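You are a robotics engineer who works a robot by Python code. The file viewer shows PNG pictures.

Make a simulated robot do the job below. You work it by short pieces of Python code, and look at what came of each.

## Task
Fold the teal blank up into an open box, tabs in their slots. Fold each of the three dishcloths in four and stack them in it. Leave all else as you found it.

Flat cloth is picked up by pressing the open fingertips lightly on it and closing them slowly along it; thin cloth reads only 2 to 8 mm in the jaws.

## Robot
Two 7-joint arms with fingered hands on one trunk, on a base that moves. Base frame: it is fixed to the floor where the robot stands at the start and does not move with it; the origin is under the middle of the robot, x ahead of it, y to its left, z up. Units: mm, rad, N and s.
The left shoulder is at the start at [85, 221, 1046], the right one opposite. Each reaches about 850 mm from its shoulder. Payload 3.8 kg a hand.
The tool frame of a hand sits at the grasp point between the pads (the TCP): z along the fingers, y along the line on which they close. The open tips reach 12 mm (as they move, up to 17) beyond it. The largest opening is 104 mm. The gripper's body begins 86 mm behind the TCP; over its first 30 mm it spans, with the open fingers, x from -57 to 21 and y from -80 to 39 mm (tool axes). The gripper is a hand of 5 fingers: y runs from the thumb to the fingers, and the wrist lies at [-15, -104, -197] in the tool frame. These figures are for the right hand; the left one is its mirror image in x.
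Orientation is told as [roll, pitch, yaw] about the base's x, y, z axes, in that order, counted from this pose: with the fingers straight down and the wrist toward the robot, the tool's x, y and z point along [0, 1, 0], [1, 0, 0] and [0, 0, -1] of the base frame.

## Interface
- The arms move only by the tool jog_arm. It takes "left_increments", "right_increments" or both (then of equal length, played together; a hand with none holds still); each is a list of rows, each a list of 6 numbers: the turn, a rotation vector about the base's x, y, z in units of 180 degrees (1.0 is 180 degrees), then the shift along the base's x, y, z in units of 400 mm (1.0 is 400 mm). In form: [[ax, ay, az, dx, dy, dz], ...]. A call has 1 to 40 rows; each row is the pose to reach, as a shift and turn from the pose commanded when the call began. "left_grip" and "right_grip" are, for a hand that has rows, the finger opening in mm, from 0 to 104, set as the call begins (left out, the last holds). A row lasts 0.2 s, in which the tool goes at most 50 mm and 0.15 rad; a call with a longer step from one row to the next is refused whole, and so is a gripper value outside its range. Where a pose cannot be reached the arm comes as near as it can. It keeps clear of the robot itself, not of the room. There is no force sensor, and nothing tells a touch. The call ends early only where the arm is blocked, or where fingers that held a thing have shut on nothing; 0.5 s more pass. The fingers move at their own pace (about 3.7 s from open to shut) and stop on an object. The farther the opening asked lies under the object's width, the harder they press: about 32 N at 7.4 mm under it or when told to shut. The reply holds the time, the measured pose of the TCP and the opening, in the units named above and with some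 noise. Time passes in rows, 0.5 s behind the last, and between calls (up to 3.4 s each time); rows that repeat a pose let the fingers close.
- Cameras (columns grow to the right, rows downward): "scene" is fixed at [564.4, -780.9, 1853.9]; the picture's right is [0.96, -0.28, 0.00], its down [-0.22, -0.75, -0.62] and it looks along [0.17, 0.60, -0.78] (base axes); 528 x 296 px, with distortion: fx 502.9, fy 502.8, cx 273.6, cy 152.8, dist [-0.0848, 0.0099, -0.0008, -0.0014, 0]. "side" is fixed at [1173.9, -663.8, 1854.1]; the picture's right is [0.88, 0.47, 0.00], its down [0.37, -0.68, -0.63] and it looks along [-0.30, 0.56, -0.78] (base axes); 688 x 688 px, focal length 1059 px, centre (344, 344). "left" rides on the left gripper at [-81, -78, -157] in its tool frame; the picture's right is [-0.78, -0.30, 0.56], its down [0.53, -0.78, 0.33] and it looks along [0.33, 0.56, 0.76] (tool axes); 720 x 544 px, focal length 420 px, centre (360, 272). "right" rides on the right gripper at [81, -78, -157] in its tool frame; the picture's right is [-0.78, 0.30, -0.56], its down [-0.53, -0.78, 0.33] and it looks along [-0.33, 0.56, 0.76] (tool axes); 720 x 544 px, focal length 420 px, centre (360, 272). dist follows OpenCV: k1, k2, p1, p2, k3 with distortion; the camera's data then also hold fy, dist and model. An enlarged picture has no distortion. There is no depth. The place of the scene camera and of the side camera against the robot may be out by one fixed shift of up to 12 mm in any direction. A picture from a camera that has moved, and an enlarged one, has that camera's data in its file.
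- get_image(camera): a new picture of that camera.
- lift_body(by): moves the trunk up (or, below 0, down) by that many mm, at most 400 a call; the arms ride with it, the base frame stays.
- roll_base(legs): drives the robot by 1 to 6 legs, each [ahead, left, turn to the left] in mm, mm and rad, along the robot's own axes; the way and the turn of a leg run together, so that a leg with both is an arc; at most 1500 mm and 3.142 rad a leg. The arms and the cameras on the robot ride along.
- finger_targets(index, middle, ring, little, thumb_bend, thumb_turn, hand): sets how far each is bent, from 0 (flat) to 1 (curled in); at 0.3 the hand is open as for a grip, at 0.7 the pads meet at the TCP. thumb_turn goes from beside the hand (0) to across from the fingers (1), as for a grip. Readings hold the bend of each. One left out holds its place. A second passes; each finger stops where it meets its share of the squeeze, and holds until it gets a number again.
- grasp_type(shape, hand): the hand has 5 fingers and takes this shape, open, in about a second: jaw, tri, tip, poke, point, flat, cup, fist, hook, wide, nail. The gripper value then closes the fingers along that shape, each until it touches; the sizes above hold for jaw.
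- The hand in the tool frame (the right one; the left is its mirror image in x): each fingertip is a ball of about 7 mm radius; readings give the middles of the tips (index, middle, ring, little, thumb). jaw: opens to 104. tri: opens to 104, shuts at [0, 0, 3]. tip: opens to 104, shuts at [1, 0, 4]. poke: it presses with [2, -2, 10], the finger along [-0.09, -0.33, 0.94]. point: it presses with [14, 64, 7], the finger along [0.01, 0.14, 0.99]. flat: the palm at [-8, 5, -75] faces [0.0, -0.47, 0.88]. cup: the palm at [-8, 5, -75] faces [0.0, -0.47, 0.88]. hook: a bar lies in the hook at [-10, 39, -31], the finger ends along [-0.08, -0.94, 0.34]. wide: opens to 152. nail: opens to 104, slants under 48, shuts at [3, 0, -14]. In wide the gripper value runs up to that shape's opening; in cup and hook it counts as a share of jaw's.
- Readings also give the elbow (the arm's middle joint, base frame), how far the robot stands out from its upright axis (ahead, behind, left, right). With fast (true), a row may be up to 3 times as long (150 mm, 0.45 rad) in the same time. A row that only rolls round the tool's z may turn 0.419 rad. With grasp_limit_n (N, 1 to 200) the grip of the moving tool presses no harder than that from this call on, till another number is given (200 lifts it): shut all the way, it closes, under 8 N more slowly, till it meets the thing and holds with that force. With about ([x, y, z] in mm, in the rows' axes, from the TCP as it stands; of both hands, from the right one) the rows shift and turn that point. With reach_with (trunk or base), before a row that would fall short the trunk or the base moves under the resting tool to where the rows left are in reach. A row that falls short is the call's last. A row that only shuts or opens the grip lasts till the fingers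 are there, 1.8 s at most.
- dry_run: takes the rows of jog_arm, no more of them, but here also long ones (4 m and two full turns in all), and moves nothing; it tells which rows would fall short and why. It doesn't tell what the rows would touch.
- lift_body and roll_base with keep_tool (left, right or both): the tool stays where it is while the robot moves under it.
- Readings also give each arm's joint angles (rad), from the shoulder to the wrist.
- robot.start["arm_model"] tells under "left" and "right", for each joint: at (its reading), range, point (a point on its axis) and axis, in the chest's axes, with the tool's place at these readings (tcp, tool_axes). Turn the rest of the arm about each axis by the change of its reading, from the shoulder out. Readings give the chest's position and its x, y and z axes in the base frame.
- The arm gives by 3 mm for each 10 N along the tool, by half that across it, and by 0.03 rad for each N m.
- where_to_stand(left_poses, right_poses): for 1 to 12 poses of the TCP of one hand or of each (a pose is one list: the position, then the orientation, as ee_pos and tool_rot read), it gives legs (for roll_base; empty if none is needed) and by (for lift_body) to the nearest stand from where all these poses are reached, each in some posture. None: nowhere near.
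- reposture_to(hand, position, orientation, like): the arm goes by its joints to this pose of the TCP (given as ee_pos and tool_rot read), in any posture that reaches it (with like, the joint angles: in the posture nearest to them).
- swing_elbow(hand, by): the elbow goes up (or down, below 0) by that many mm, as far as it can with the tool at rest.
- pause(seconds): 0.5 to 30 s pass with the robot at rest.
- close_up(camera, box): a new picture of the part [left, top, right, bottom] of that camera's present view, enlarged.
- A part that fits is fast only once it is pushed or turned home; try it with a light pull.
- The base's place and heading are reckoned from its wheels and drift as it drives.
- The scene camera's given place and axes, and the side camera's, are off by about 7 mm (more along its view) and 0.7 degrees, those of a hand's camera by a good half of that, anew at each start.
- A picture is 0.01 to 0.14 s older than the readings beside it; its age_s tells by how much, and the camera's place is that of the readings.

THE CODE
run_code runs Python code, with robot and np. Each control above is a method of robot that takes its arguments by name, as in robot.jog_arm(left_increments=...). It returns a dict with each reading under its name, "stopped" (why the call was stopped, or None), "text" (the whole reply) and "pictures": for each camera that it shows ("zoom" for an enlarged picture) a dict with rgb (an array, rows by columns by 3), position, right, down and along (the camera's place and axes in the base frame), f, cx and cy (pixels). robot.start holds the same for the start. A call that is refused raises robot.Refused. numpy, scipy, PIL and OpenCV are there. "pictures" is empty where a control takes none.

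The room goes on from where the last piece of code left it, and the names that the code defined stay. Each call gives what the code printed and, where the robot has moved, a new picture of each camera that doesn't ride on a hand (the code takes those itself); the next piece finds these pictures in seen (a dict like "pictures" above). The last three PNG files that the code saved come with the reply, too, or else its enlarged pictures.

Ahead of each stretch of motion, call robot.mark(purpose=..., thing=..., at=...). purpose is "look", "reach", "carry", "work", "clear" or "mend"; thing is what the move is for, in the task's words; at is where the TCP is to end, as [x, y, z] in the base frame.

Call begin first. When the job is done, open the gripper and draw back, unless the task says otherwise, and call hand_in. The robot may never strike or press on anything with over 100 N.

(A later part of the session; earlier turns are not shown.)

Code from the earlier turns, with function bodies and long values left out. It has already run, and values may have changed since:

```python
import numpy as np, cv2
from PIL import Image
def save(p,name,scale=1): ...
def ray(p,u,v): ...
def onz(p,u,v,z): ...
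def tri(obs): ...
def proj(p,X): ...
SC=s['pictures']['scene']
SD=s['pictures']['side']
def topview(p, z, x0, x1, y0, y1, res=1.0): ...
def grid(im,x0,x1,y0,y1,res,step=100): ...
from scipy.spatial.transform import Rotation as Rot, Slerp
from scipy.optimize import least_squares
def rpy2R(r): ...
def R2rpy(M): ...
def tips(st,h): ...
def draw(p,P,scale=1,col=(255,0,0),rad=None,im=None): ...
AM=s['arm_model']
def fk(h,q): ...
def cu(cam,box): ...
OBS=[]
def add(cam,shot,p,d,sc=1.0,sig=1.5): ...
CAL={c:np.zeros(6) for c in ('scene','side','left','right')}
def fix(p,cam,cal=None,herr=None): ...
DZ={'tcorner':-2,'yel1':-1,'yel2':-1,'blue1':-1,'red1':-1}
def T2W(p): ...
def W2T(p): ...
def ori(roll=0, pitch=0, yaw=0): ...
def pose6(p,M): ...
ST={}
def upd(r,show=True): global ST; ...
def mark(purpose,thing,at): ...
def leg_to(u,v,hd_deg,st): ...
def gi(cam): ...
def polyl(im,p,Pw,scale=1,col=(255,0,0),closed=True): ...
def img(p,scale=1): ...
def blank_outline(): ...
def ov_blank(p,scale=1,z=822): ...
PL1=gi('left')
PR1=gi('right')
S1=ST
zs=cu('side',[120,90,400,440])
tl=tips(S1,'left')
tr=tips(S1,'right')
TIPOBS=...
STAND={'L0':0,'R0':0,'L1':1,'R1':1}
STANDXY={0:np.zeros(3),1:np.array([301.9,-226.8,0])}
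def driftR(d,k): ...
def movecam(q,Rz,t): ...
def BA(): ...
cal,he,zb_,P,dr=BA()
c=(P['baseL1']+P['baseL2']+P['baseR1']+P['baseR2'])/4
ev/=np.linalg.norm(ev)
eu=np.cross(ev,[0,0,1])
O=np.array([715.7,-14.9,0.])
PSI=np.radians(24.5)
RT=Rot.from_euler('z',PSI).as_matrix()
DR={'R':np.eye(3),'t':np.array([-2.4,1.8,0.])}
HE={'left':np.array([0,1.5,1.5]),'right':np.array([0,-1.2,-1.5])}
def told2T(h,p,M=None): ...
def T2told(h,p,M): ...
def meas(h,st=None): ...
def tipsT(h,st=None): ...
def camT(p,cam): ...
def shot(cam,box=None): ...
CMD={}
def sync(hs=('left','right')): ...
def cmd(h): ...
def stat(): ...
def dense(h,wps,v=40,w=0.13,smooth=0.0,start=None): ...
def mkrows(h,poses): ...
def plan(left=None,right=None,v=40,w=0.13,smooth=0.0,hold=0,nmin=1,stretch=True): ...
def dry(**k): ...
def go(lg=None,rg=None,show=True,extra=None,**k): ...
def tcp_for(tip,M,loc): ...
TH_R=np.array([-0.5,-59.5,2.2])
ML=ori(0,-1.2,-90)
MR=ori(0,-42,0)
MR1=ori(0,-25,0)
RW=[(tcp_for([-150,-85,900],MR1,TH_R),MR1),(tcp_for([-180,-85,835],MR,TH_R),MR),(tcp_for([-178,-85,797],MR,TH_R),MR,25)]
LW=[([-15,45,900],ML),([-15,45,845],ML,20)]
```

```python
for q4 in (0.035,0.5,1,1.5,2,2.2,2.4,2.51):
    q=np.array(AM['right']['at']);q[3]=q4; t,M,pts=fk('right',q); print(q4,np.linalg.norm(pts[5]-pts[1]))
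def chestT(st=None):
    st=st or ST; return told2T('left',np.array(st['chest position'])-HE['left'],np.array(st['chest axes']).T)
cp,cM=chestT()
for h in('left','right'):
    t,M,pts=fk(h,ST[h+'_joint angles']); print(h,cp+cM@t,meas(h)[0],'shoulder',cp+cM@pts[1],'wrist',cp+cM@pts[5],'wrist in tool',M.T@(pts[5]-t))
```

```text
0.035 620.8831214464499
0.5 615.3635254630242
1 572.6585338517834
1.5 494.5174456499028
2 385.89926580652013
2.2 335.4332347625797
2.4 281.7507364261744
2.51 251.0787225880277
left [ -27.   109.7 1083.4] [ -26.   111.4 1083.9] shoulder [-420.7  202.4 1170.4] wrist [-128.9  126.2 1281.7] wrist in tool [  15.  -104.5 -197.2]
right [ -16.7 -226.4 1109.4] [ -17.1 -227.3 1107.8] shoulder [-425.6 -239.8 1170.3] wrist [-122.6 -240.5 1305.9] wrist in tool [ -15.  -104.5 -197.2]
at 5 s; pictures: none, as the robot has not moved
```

```python
WR={'left':np.array([15,-104.5,-197.2]),'right':np.array([-15,-104.5,-197.2])}
def track(h,poses,q0=None,st=None):
    cp,cM=chestT(st); q=np.array(q0 if q0 is not None else (st or ST)[h+'_joint angles'],float); rng=np.array(AM[h]['range']); out=[]
    for p,M in poses:
        pc=cM.T@(p-cp); Mc=cM.T@M; qq=q.copy()
        def res(x):
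            t,Mm,_=fk(h,x); return np.concatenate([(t-pc),300*Rot.from_matrix(Mm@Mc.T).as_rotvec(),2*(x-qq),3*np.maximum(0,np.abs(x-rng.mean(1))-(np.ptp(rng,axis=1)/2-0.3))])
        sol=least_squares(res,np.clip(q,rng[:,0]+1e-3,rng[:,1]-1e-3),bounds=(rng[:,0],rng[:,1]),max_nfev=30); q=sol.x
        t,Mm,pts=fk(h,q); out.append((q.copy(),np.linalg.norm(sol.fun[:6]),cp+cM@pts[3],np.linalg.norm(p+M@WR[h]-(cp+cM@pts[1]))))
    return out
def check(step=2,**k):
    for h,ps in plan(**k).items():
        o=track(h,ps); print(h)
        for i in sorted(set(list(range(0,len(o),step))+[len(o)-1])): print(' ',i,ps[i][0].round(),np.round(o[i][0],2).tolist(),'err',round(o[i][1],1),'elb',o[i][2].round(),'d',round(o[i][3]))
def thR(tip,pitch,yaw=0,v=None):
    M=ori(0,pitch,yaw); return (tcp_for(tip,M,TH_R),M)+((v,) if v else ())
RW=[([-30,-125,905],ori(0,0,0)),thR([-148,-70,845],-20),thR([-178,-70,820],-35,v=25),thR([-176,-70,797],-42,v=20)]
LW=[([-15,55,900],ML),([-15,55,845],ML,20)]
check(left=LW,right=RW,smooth=0.7)
r=dry(left=LW,right=RW+[thR([-141,-70,795],-42)],smooth=0.7)
```

```text
left
  0 [ -25.  107. 1069.] [1.27, 0.85, -0.8, 2.26, 1.04, -1.78, 0.97] err 0.0 elb [-220.  406. 1104.] d 319
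  2 [ -23.   98. 1039.] [1.16, 0.91, -0.79, 2.26, 1.09, -1.57, 0.73] err 0.0 elb [-239.  419. 1091.] d 319
  4 [ -22.   88. 1009.] [1.08, 0.95, -0.8, 2.22, 1.16, -1.39, 0.44] err 0.0 elb [-252.  425. 1080.] d 330
  6 [-20.  79. 978.] [1.02, 0.94, -0.81, 2.14, 1.27, -1.27, 0.12] err 0.0 elb [-257.  423. 1068.] d 350
  8 [-18.  70. 948.] [0.98, 0.89, -0.84, 2.04, 1.39, -1.23, -0.22] err 0.0 elb [-253.  414. 1055.] d 377
  10 [-16.  61. 918.] [0.96, 0.82, -0.87, 1.9, 1.5, -1.26, -0.55] err 0.0 elb [-244.  398. 1041.] d 409
  12 [-15.  55. 884.] [0.94, 0.76, -0.91, 1.8, 1.54, -1.27, -0.77] err 0.0 elb [-239.  385. 1029.] d 432
  14 [-15.  55. 845.] [0.89, 0.75, -0.94, 1.76, 1.5, -1.21, -0.83] err 0.0 elb [-246.  382. 1017.] d 442
right
  0 [ -19. -214. 1081.] [-0.15, 2.27, 0.52, 2.26, 1.58, -0.92, 1.16] err 0.0 elb [-351. -454. 1356.] d 320
  2 [ -22. -187. 1027.] [-0.34, 2.32, 0.58, 2.31, 1.37, -0.89, 1.4] err 0.0 elb [-313. -443. 1349.] d 305
  4 [ -26. -159.  973.] [-0.6, 2.36, 0.69, 2.32, 1.13, -0.94, 1.62] err 0.0 elb [-266. -433. 1323.] d 302
  6 [ -30. -132.  920.] [-0.88, 2.42, 0.81, 2.3, 0.93, -1.04, 1.76] err 0.0 elb [-222. -420. 1280.] d 310
  8 [ -56. -102.  889.] [-1.05, 2.53, 0.83, 2.38, 0.6, -1.24, 2.06] err 0.0 elb [-188. -392. 1252.] d 286
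  10 [-91. -74. 870.] [-1.15, 2.57, 0.78, 2.5, 0.29, -1.45, 2.23] err 31.5 elb [-176. -384. 1226.] d 272
  12 [-120.  -70.  859.] [-1.15, 2.57, 0.63, 2.51, 0.03, -1.5, 2.32] err 73.2 elb [-177. -387. 1223.] d 275
  14 [-133.  -70.  838.] [-1.15, 2.57, 0.45, 2.51, -0.26, -1.57, 2.41] err 111.7 elb [-179. -391. 1220.] d 310
15 rows: right hand would fall short: row 10, 11, 12, 13, 14, 15 (row 10: joint 1, 2 at its end (1 is at the shoulder); short by 25.0 mm and 0.105 rad; another posture of the arm reaches the last pose; with reach_with the robot looks for a place from which the rows are in reach)
left fingertips at the last pose, as now bent (base frame): [[699.0, -30.0, 844.0], [715.0, -24.0, 843.0], [731.0, -18.0, 847.0], [743.0, -8.0, 866.0], [656.0, 79.0, 842.0]]
right fingertips at the last pose, as now bent (base frame): [[695.0, -95.0, 877.0], [703.0, -110.0, 876.0], [708.0, -127.0, 879.0], [701.0, -146.0, 892.0], [618.0, -137.0, 799.0]]
at 5 s; pictures: scene, side
```

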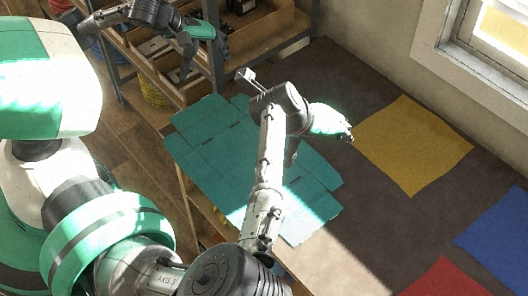

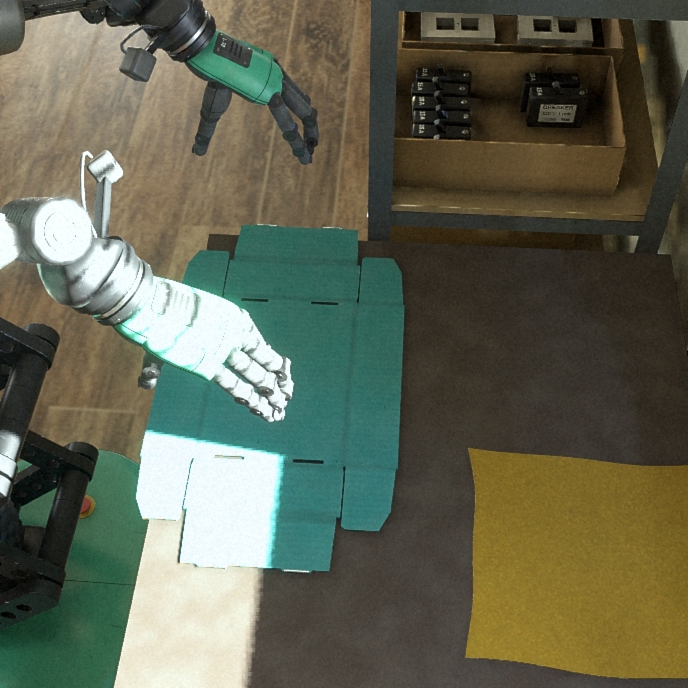

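```python
print(fk('right',ST['left_joint angles'])[0],fk('left',ST['left_joint angles'])[0])
p1,M1=np.array([-60,-110,930.]),ori(0,-10,0)
o=track('right',[(p1,M1)]*3,q0=[1.0,0.95,-0.8,2.2,1.1,-1.4,0.9]); print(o[-1])
q1=o[-1][0]
RW=[thR([-150,-70,850],-22),thR([-178,-70,820],-35,v=25),thR([-176,-70,797],-42,v=20),thR([-141,-70,795],-42)]
T_,at=dense('right',RW,start=(p1,M1),smooth=0.7)
ps=[at(t) for t in np.arange(0,T_+1,1)]
for p,x in zip(ps,track('right',ps,q0=q1)): print(p[0].round(),np.round(x[0],2).tolist(),round(x[1],1),x[2].round(),round(x[3]))
# joint-space line from here
q0=np.array(ST['right_joint angles']); cp,cM=chestT()
for a in np.linspace(0,1,7):
    t,M,pts=fk('right',q0*(1-a)+q1*a); print((cp+cM@t).round(),np.degrees(R2rpy(cM@M)).round())
```

```text
[ 442.  -132.7  -39.9] [441.9 132.7 -39.9]
(array([ 0.9,  0.8, -1.1,  2.5,  0.3, -1.7,  1.3]), np.float64(0.009037737173505847), array([-263.7, -437.3, 1025.7]), np.float64(263.6606923015425))
[ -60. -110.  930.] [0.91, 0.82, -1.11, 2.47, 0.31, -1.68, 1.28] 0.0 [-264. -437. 1026.] 264
[-78. -89. 901.] [0.84, 0.78, -1.28, 2.48, -0.0, -1.67, 1.36] 0.0 [-271. -426. 1004.] 259
[-97. -73. 877.] [0.77, 0.73, -1.45, 2.46, -0.3, -1.68, 1.44] 0.0 [-281. -415.  985.] 265
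[-117.  -70.  863.] [0.72, 0.73, -1.61, 2.44, -0.59, -1.69, 1.51] 0.0 [-294. -414.  974.] 272
[-130.  -70.  850.] [0.68, 0.72, -1.73, 2.37, -0.84, -1.7, 1.59] 0.0 [-304. -412.  966.] 291
[-118.  -70.  838.] [0.68, 0.71, -1.76, 2.28, -0.93, -1.67, 1.66] 0.0 [-304. -409.  964.] 315
[-98. -70. 836.] [0.71, 0.71, -1.72, 2.25, -0.89, -1.63, 1.67] 0.0 [-298. -409.  968.] 323
[ -17. -226. 1109.] [ 0. -0. -1.]
[ -21. -318. 1075.] [ -1.  -1. -12.]
[ -34. -356. 1021.] [ -0.   1. -18.]
[ -42. -341.  965.] [  0.   2. -19.]
[ -44. -284.  927.] [  1.   1. -16.]
[ -46. -201.  916.] [ 1. -2. -9.]
[ -60. -110.  930.] [ -0. -10.  -0.]
at 5 s; pictures: none, as the robot has not moved
```

```python
mark('reach','teal blank',[-60,-110,940])
upd(robot.roll_base(legs=[[-55,0,0]]),False); sync()
p1,M1=np.array([-70,-110,940.]),ori(0,-10,0)
q1=track('right',[(p1,M1)]*3,q0=[0.95,0.85,-1.0,2.3,0.5,-1.6,1.2])[-1][0]; print(q1.round(2).tolist())
def repost(h,p,M,like=None):
    pw,Mw=T2told(h,p,M); a=dict(hand=h,position=[float(x) for x in pw],orientation=[float(x) for x in R2rpy(Mw)])
    if like is not None: a['like']=[float(x) for x in like]
    r=robot.reposture_to(**a); upd(r,False)
    CMD[h]=(pw,Mw); stat(); return r
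r=repost('right',p1,M1,q1)
Image.fromarray(draw(shot('right'),tipsT('right'),rad=7)).save('z1.png')
```

```text
[0.97, 0.78, -1.07, 2.32, 0.38, -1.61, 1.2]
left T [ -83.   112.1 1085.6] [ 0.1  0.6 -0.8] lag [-0.5  0.2  0.8] [0. 0. 0.] w 103.8 jaw [0.3, 0.3, 0.3, 0.3, 0.3, 0.97] q [1.29, 0.79, -0.78, 2.25, 1.0, -1.91, 1.08] elb [-262.  391. 1105.]
right T [ -69.4 -109.5  939.7] [-0.  -9.8 -0.1] lag [ 0.6  0.5 -0.3] [ 0.   0.2 -0.1] w 103.8 jaw [0.3, 0.3, 0.3, 0.3, 0.3, 0.97] q [0.93, 0.75, -1.03, 2.31, 0.37, -1.63, 1.17] elb [-304. -425. 1024.]
t 9.3 base T [-523.5  -19. ] -0.7 chest [-518.2  -20.1 1175. ] bow 6.7 [-247.0, 210.0]
at 9 s; pictures: scene, side, z1.png
```

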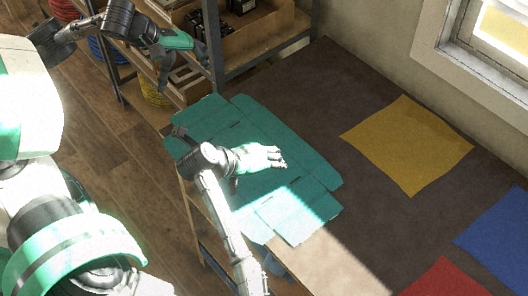

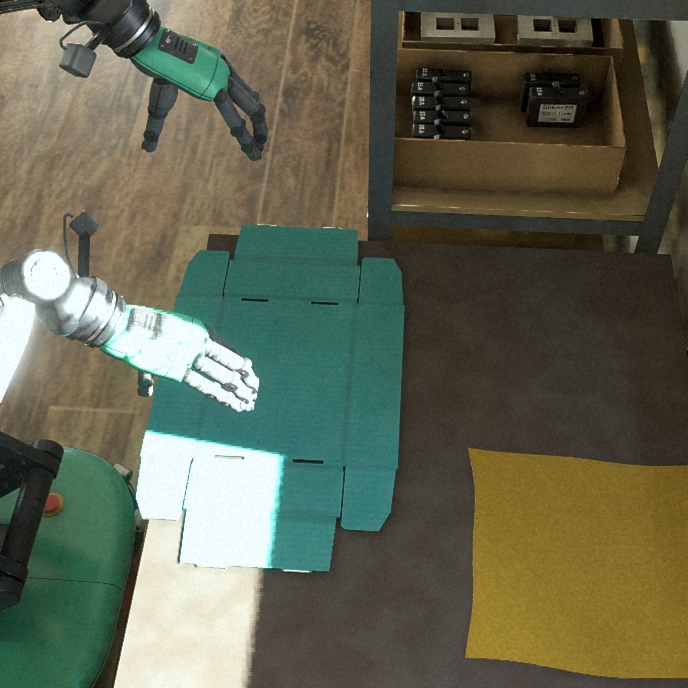

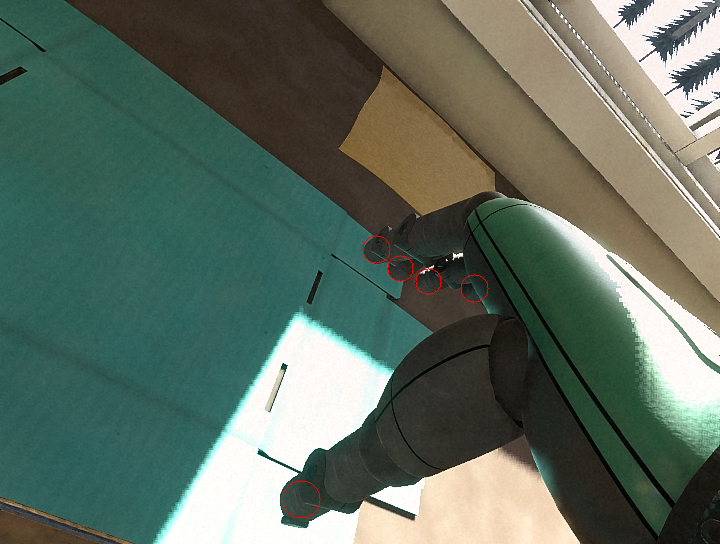

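```python
KP={k:np.array([(v-c)@eu,(v-c)@ev,v[2]]) for k,v in P.items()}
def pnp(p,d,sc=1.0,sig=1.0,ref=None):
    names=list(d); X=np.array([KP[k] if isinstance(k,str) else k for k in names],float); uv=np.array([d[k] for k in names],float)/sc
    ref=p['position'] if ref is None else ref
    def cam(x):
        Rz=Rot.from_rotvec(x[3:]).as_matrix(); return movecam(p,Rz,ref-Rz@ref+x[:3])
    sol=least_squares(lambda x:np.concatenate([((proj(cam(x),X)-uv)/sig).ravel(),x[:3]/8,x[3:]/0.008]),np.zeros(6),x_scale=[1,1,1,.003,.003,.003])
    print('true minus believed',sol.x[:3],np.degrees(sol.x[3:]),'rms',np.sqrt(np.mean(sol.fun[:-6]**2)).round(2)); return sol.x,cam(sol.x)
pr=shot('right')
pnp(pr,dict(baseL2=(46,51),slot4=(315,287),slot3=(276,387),baseR2=(331,255),baseR1=(258,452),innerR1=(417,516),yel1=(338,149)),ref=meas('right')[0])
RW=[thR([-155,-70,860],-24),thR([-178,-70,820],-35,v=25),thR([-176,-70,797],-42,v=20)]
LW=[([-15,55,900],ML),([-15,55,846],ML,20)]
r=dry(left=LW,right=RW+[thR([-141,-70,795],-42)],smooth=0.7)
```

```text
true minus believed [-3.2  1.7 -1.7] [-0.2  0.1  0.6] rms 0.78
15 rows: every row is in reach
left fingertips at the last pose, as now bent (base frame): [[699.0, -30.0, 843.0], [715.0, -24.0, 842.0], [731.0, -18.0, 846.0], [743.0, -9.0, 865.0], [656.0, 79.0, 842.0]]
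right fingertips at the last pose, as now bent (base frame): [[696.0, -95.0, 874.0], [704.0, -110.0, 874.0], [709.0, -127.0, 877.0], [702.0, -146.0, 890.0], [619.0, -137.0, 797.0]]
at 9 s; pictures: scene, side
```

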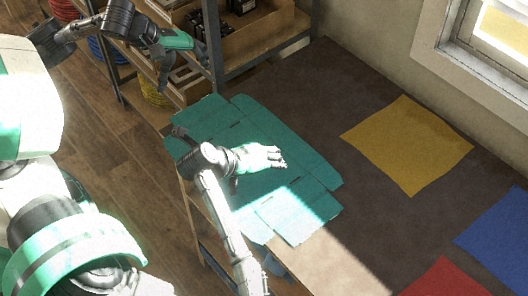

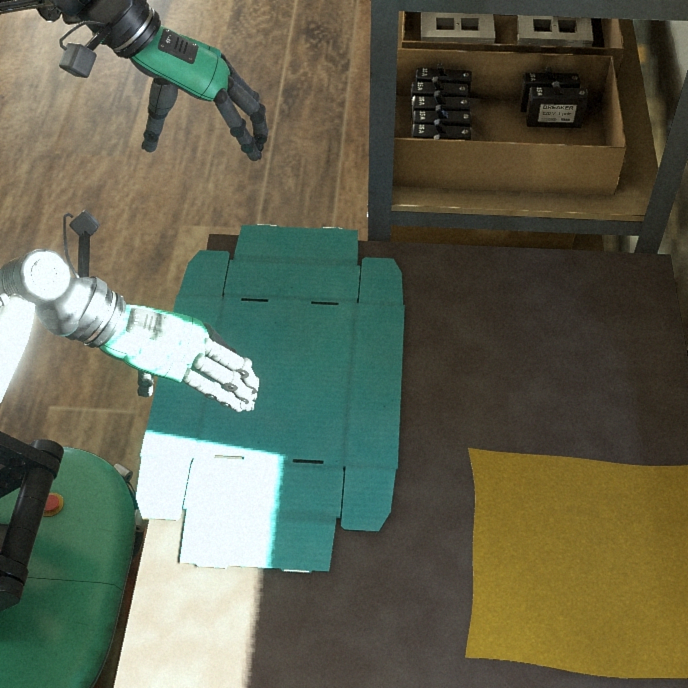

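```python
HE['right']+=RT@np.array([-2.5,1.5,-1.0]); HE['left']+=RT@np.array([-1.5,1,0])
mark('reach','teal blank, near wall',RW[-1][0])
go(left=LW,right=RW,smooth=0.7)
pl=shot('left');pr=shot('right')
def ov_blankT(p,scale=1,z=822.2):
    im=img(p,scale)
    for l in blank_outline():
        for a,b in zip(l[:-1],l[1:]): polyl(im,p,[[*a,z],[*b,z]],scale,closed=False)
    return im
Image.fromarray(draw(pl,tipsT('left'),1.5,rad=7,im=ov_blankT(pl,1.5))).save('z1.png')
Image.fromarray(draw(pr,tipsT('right'),1.5,rad=7,im=ov_blankT(pr,1.5))).save('z2.png')
```

```text
left T [-16.1  55.5 846.3] [ -0.1  -1.2 -89.9] lag [-1.1  0.5  0.3] [-0.   0.1  0.1] w 103.8 jaw [0.3, 0.3, 0.3, 0.3, 0.3, 0.97] q [1.0, 0.61, -0.95, 1.49, 1.53, -1.26, -0.94] elb [-269.  347. 1021.]
right T [-132.9  -68.9  838.3] [ -0.2 -41.9  -0.1] lag [ 0.3  0.6 -0.1] [-0.1  0.1 -0.2] w 103.8 jaw [0.3, 0.3, 0.3, 0.3, 0.3, 0.97] q [0.64, 0.71, -1.58, 2.23, -0.86, -1.53, 1.62] elb [-363. -411.  962.]
t 12.9 base T [-523.5  -19. ] -0.7 chest [-518.2  -20.2 1174.1] bow 6.7 [-247.0, 210.0]
at 13 s; pictures: scene, side, z1.png, z2.png
```

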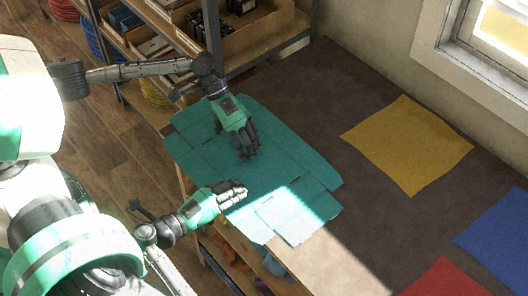

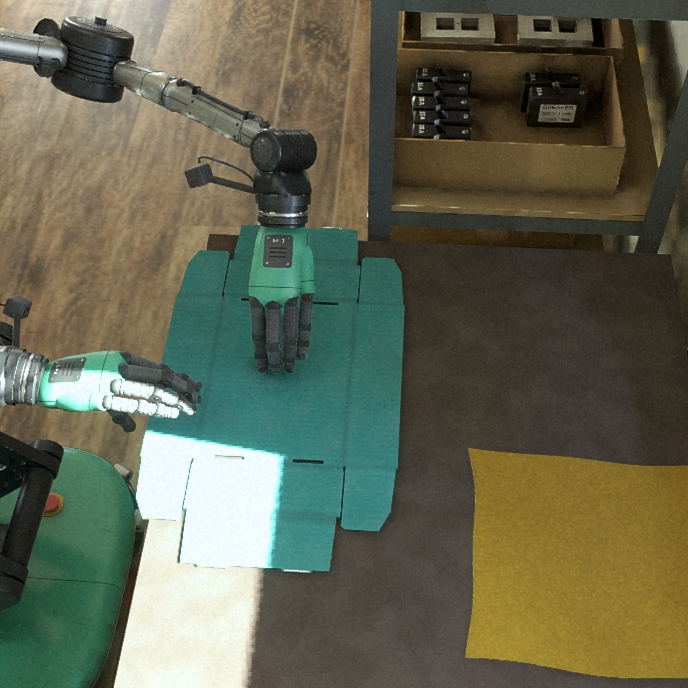

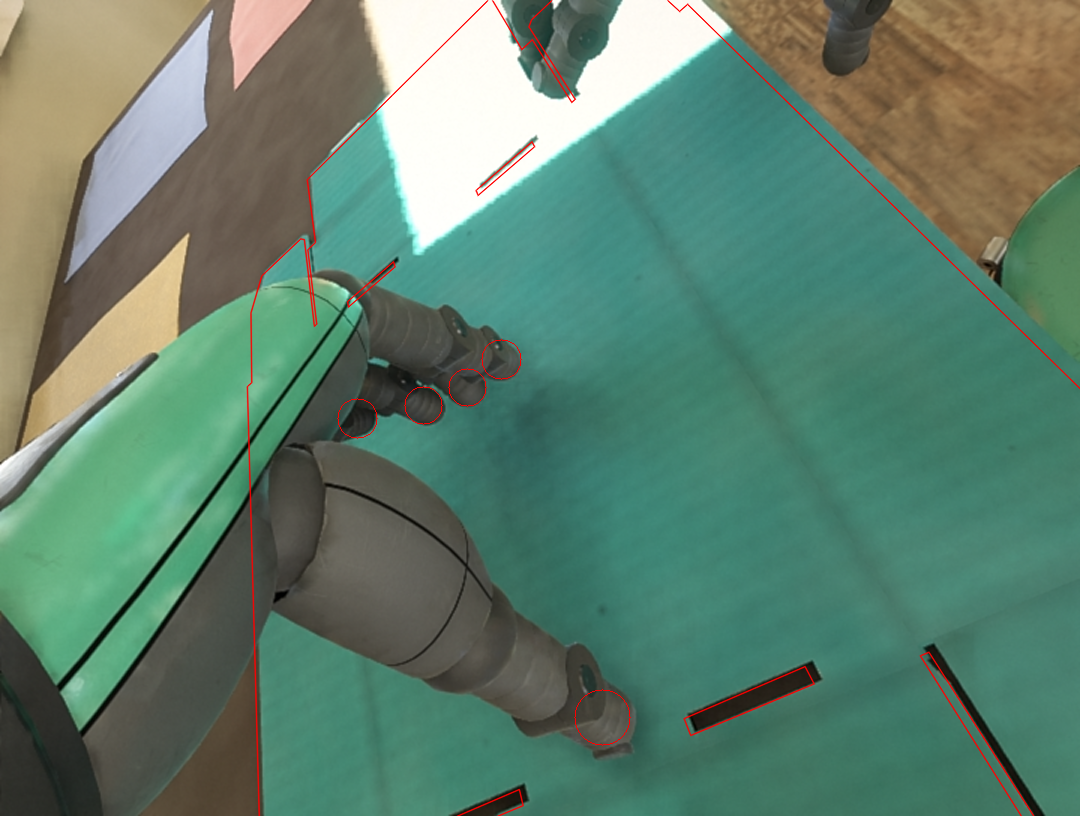

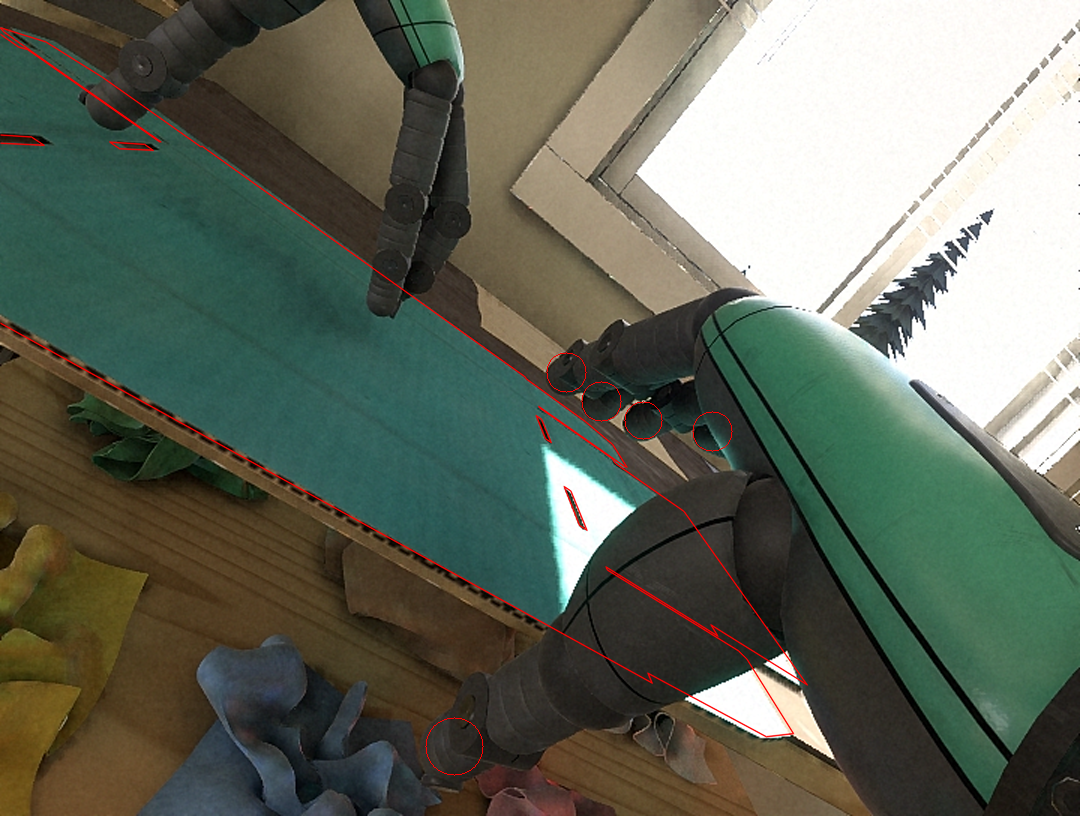

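```python
def onplane(p,u,v,P0,n):
    o,d=ray(p,u,v); return o+d*((np.array(P0)-o)@n)/(d@n)
x,plc=pnp(pl,dict(slot1=(755,696),slot3=(507,163),baseL1=(932,650),innerR2=(310,176),yel2=(188,234),blue1=(207,127),red1=(235,88),baseR1=(576,97)),1.5,ref=meas('left')[0])
pL,MLm=meas('left')
for n,uv,xx in (('thumb tip',(110,105),0),('thumb IP',(143,67),-8),('thumb MCP',(230,15),0),('idx tip',(384,298),-7),('idx DIP',(388,268),-14),('idx PIP',(405,204),-16),('idx MCP',(435,80),-8),('idx nail',(395,313),-7),('thumb nail',(82,100),0)):
    X=onplane(pr,uv[0]/1.5,uv[1]/1.5,pL+MLm@[xx,0,0],MLm[:,0]); print(n,MLm.T@(X-pL))
z=shot('right',[20,0,340,240]); Image.fromarray(draw(z,tipsT('left'),1.5,rad=7)).save('z1.png')
```

```text
true minus believed [ 2.9 -0.2 -0.9] [-0.  -0.4  0.1] rms 0.57
thumb tip [ -0.  -58.    0.2]
thumb IP [ -8.  -51.7 -19.2]
thumb MCP [ -0.  -39.3 -51.4]
idx tip [-7.  58.5  1.6]
idx DIP [-14.   53.  -10.9]
idx PIP [-16.   45.  -35.5]
idx MCP [ -8.   29.6 -78.6]
idx nail [-7.  65.6  4.3]
thumb nail [  0.  -66.    4.4]
at 13 s; pictures: z1.png
```

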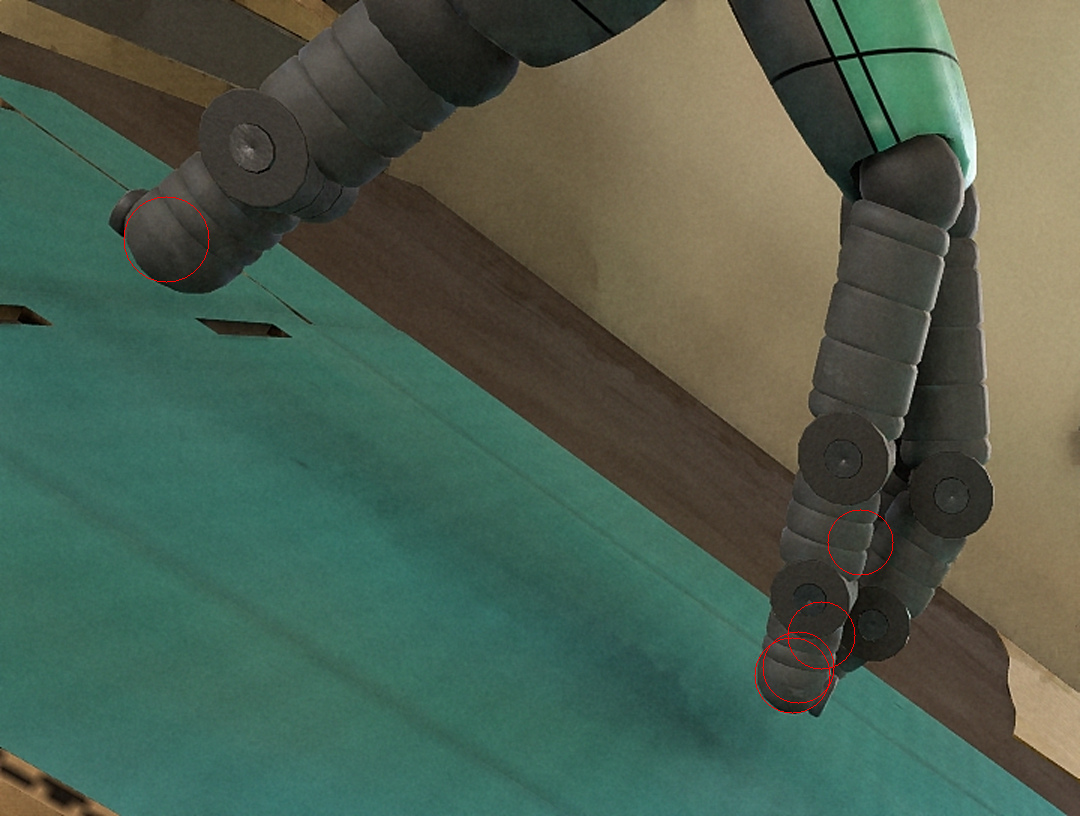

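```python
HE['left']+=RT@np.array([2.9,-0.2,-0.9])
MR=ori(0,-54,0)
mark('reach','teal blank, near wall',[-130,-70,825])
go(left=[([-15,55,837],ML,5),([-15,55,830],ML,2)],right=[(tcp_for([-170,-70,794],MR,[0,-33,6]),MR)],rg=50,nmin=8)
print(ST['left_fingertips']); print(ST['right_fingertips']); print(tipsT('left'));print(tipsT('right'))
pr=shot('right')
Image.fromarray(draw(pr,np.vstack([tipsT('left'),tipsT('right')]),1.5,rad=7,im=ov_blankT(pr,1.5))).save('z2.png')
```

```text
left T [-15.2  55.1 832.2] [  0.   -1.4 -89.8] lag [-0.2  0.1  2.2] [-0.2 -0.   0.2] w 103.8 jaw [0.3, 0.3, 0.3, 0.3, 0.3, 0.97] q [0.97, 0.61, -0.96, 1.48, 1.52, -1.24, -0.96] elb [-272.  346. 1016.]
right T [-155.4  -70.2  823.7] [ -0.4 -54.    0.3] lag [ 0.  -0.2 -0.5] [-0.2 -0.  -0. ] w 49.5 jaw [0.51, 0.51, 0.5, 0.51, 0.52, 1.0] q [0.57, 0.68, -1.7, 2.09, -1.2, -1.59, 1.76] elb [-379. -404.  948.]
t 14.9 base T [-523.5  -19. ] -0.7 chest [-518.5  -20.2 1174.1] bow 6.7 [-247.0, 210.0]
[[-6.7, 58.4, 2.9], [10.9, 59.2, 4.6], [28.0, 60.3, -0.2], [43.0, 56.8, -18.9], [0.6, -60.0, 2.3]]
[[6.5, 32.3, 3.1], [-11.1, 31.7, 4.1], [-27.5, 32.8, 0.3], [-42.3, 35.1, -12.0], [0.3, -32.1, 2.9]]
[[-21.7  -3.4 830.8]
 [ -4.1  -4.2 829.1]
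 [ 13.   -5.1 833.9]
 [ 28.   -1.1 852.5]
 [-14.8 115.  828.4]]
[[-133.9  -63.7  848. ]
 [-133.5  -81.3  847. ]
 [-135.9  -97.6  850.2]
 [-144.5 -112.4  859.3]
 [-171.9  -70.1  796. ]]
at 15 s; pictures: scene, side, z2.png
```

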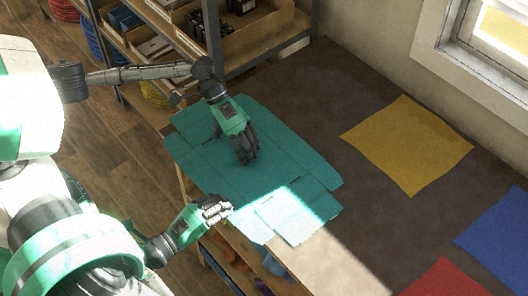

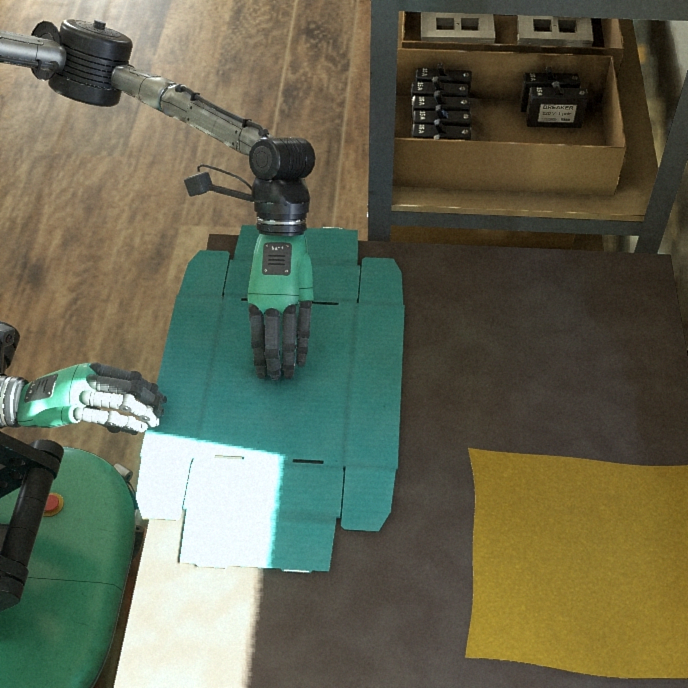

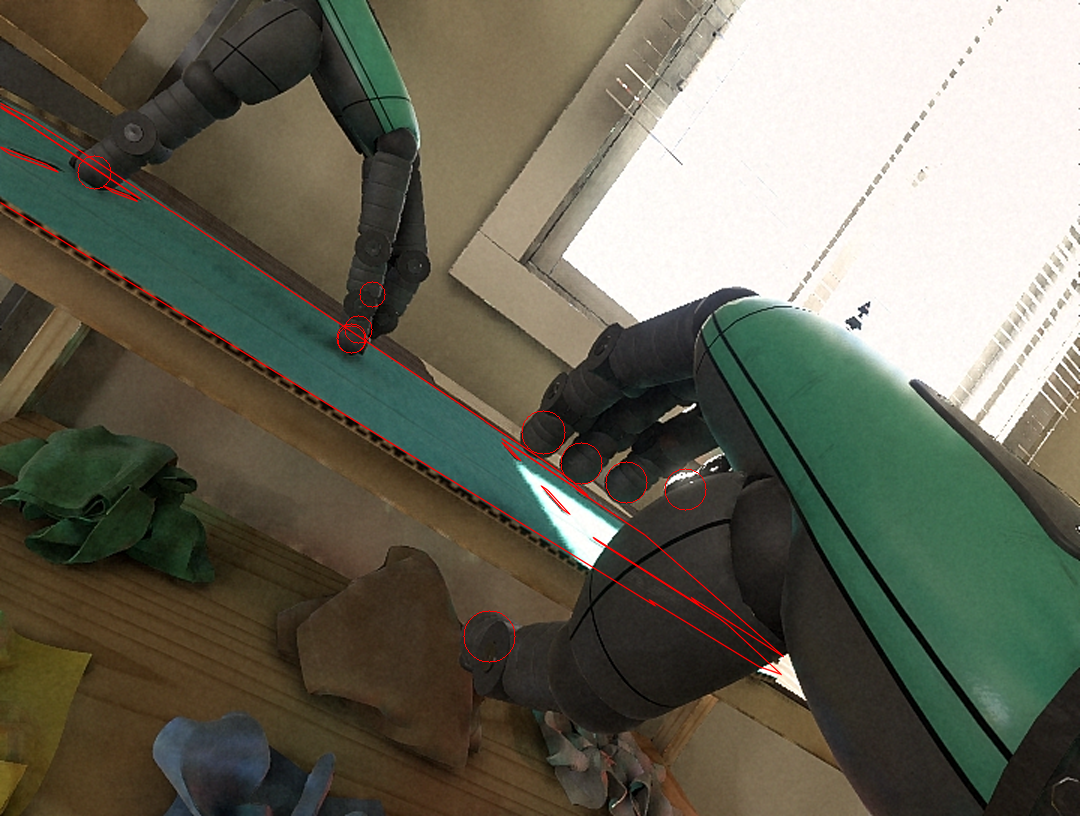

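```python
TH=np.array(ST['right_fingertips'][4])
def arc_near(a,r=50,v=-70): return [-88-r*np.cos(np.radians(a)),v,822+r*np.sin(np.radians(a))]
RW=[(tcp_for([-141,-70,798],MR,TH),MR,16),(tcp_for([-140,-70,820],MR,TH),MR,8)]+[(tcp_for(arc_near(a,r),MR,TH),MR,9) for a,r in((15,51),(30,50),(45,49),(60,48),(75,47),(88,46),(98,46))]
mark('work','teal blank, near wall',RW[-1][0])
go(left=[([-15,55,828.5],ML,2)],right=RW,smooth=0.4,stretch=False)
print(tipsT('right'))
pr=shot('right');pl=shot('left')
Image.fromarray(draw(pr,np.vstack([tipsT('left'),tipsT('right')]),1.3,rad=7)).save('z2.png')
Image.fromarray(draw(pl,np.vstack([tipsT('left'),tipsT('right')]),1.3,rad=7,im=ov_blankT(pl,1.3))).save('z1.png')
```

```text
left T [-13.8  54.8 833. ] [  0.2  -1.6 -89.6] lag [ 1.2 -0.2  4.5] [-0.4 -0.2  0.4] w 94.2 jaw [0.3, 0.3, 0.3, 0.3, 0.38, 0.98] q [0.97, 0.61, -0.95, 1.48, 1.52, -1.23, -0.96] elb [-273.  346. 1016.]
right T [-66.  -70.9 895. ] [ -0.4 -53.9   0.5] lag [-1.  -0.6 -0.2] [-0.2  0.1  0.2] w 46.5 jaw [0.51, 0.5, 0.5, 0.51, 0.53, 0.99] q [0.75, 0.7, -1.52, 2.15, -0.93, -1.45, 1.64] elb [-339. -410.  976.]
t 18.4 base T [-523.5  -19. ] -0.7 chest [-518.5  -20.6 1174.3] bow 6.7 [-247.0, 210.0]
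[[ -44.5  -64.2  919.3]
 [ -44.   -81.8  918.2]
 [ -46.4  -98.2  921.4]
 [ -54.9 -113.   930.6]
 [ -80.2  -68.7  870.6]]
at 18 s; pictures: scene, side, z2.png, z1.png
```

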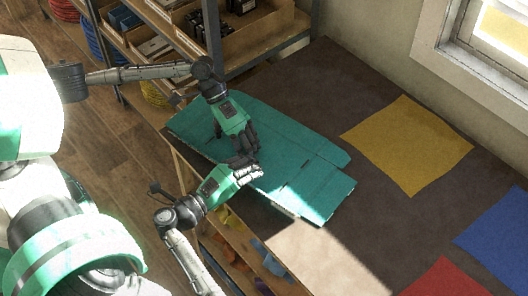

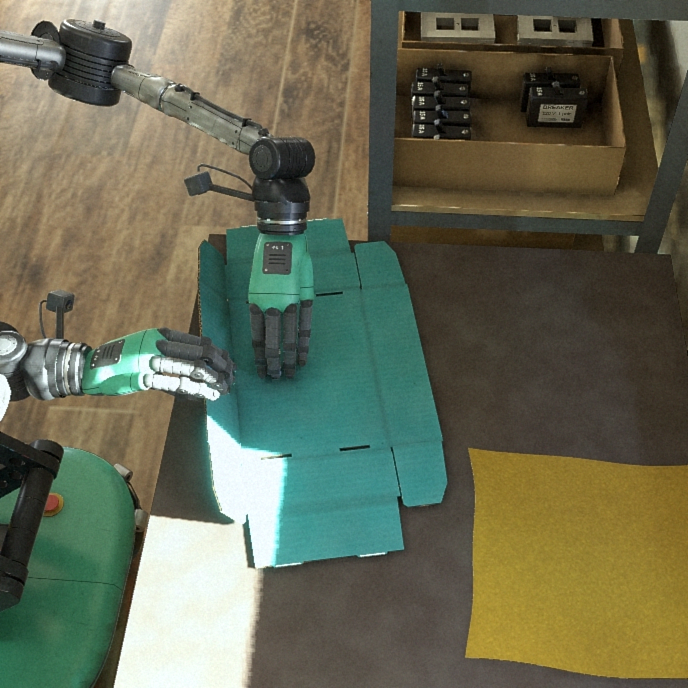

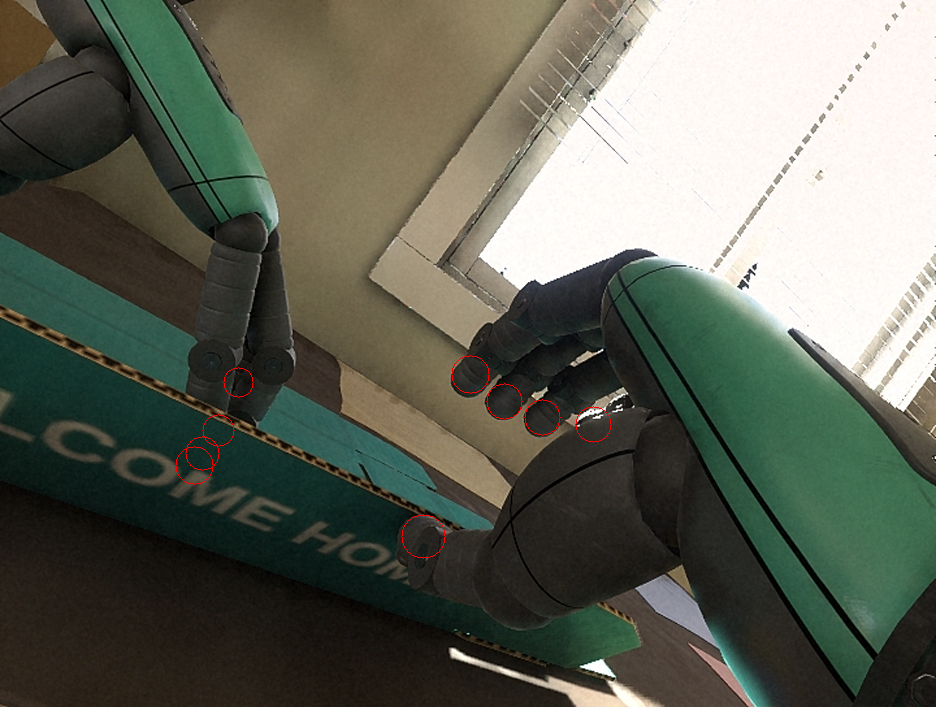

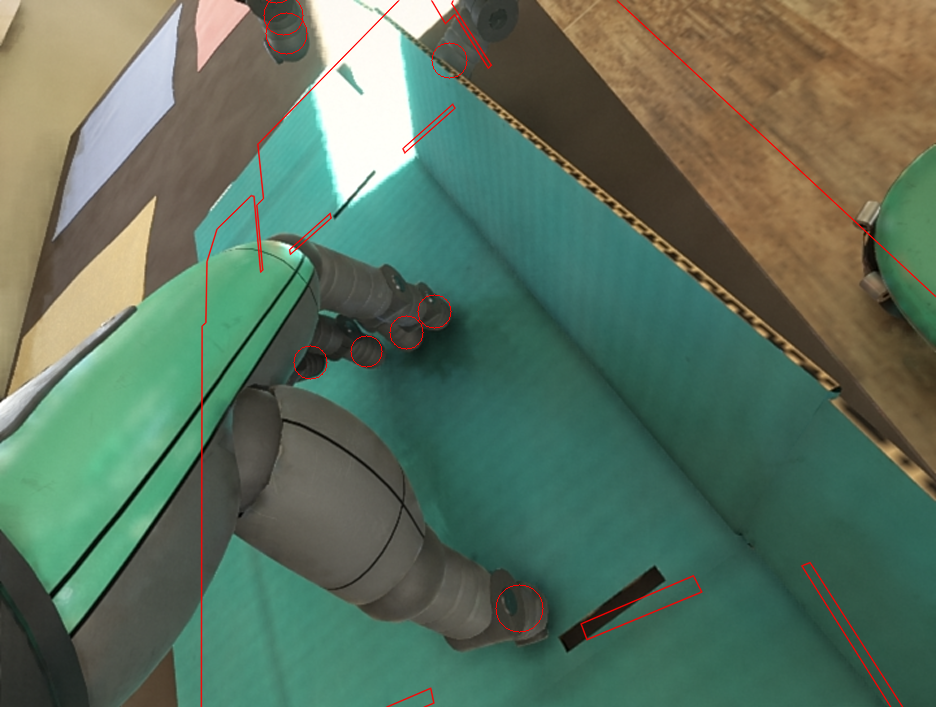

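```python
zs=shot('side',[170,210,470,590]); Image.fromarray(img(zs,1.6)).save('z1.png')
zc=shot('scene',[150,80,370,240]); Image.fromarray(img(zc,2.2)).save('z2.png')
print(ST['left_fingertips'])
```

```text
[[-6.7, 58.4, 2.9], [9.3, 59.3, 4.3], [28.0, 60.3, -0.2], [43.0, 56.8, -18.9], [-1.1, -56.3, 1.4]]
at 22 s; pictures: z1.png, z2.png
```

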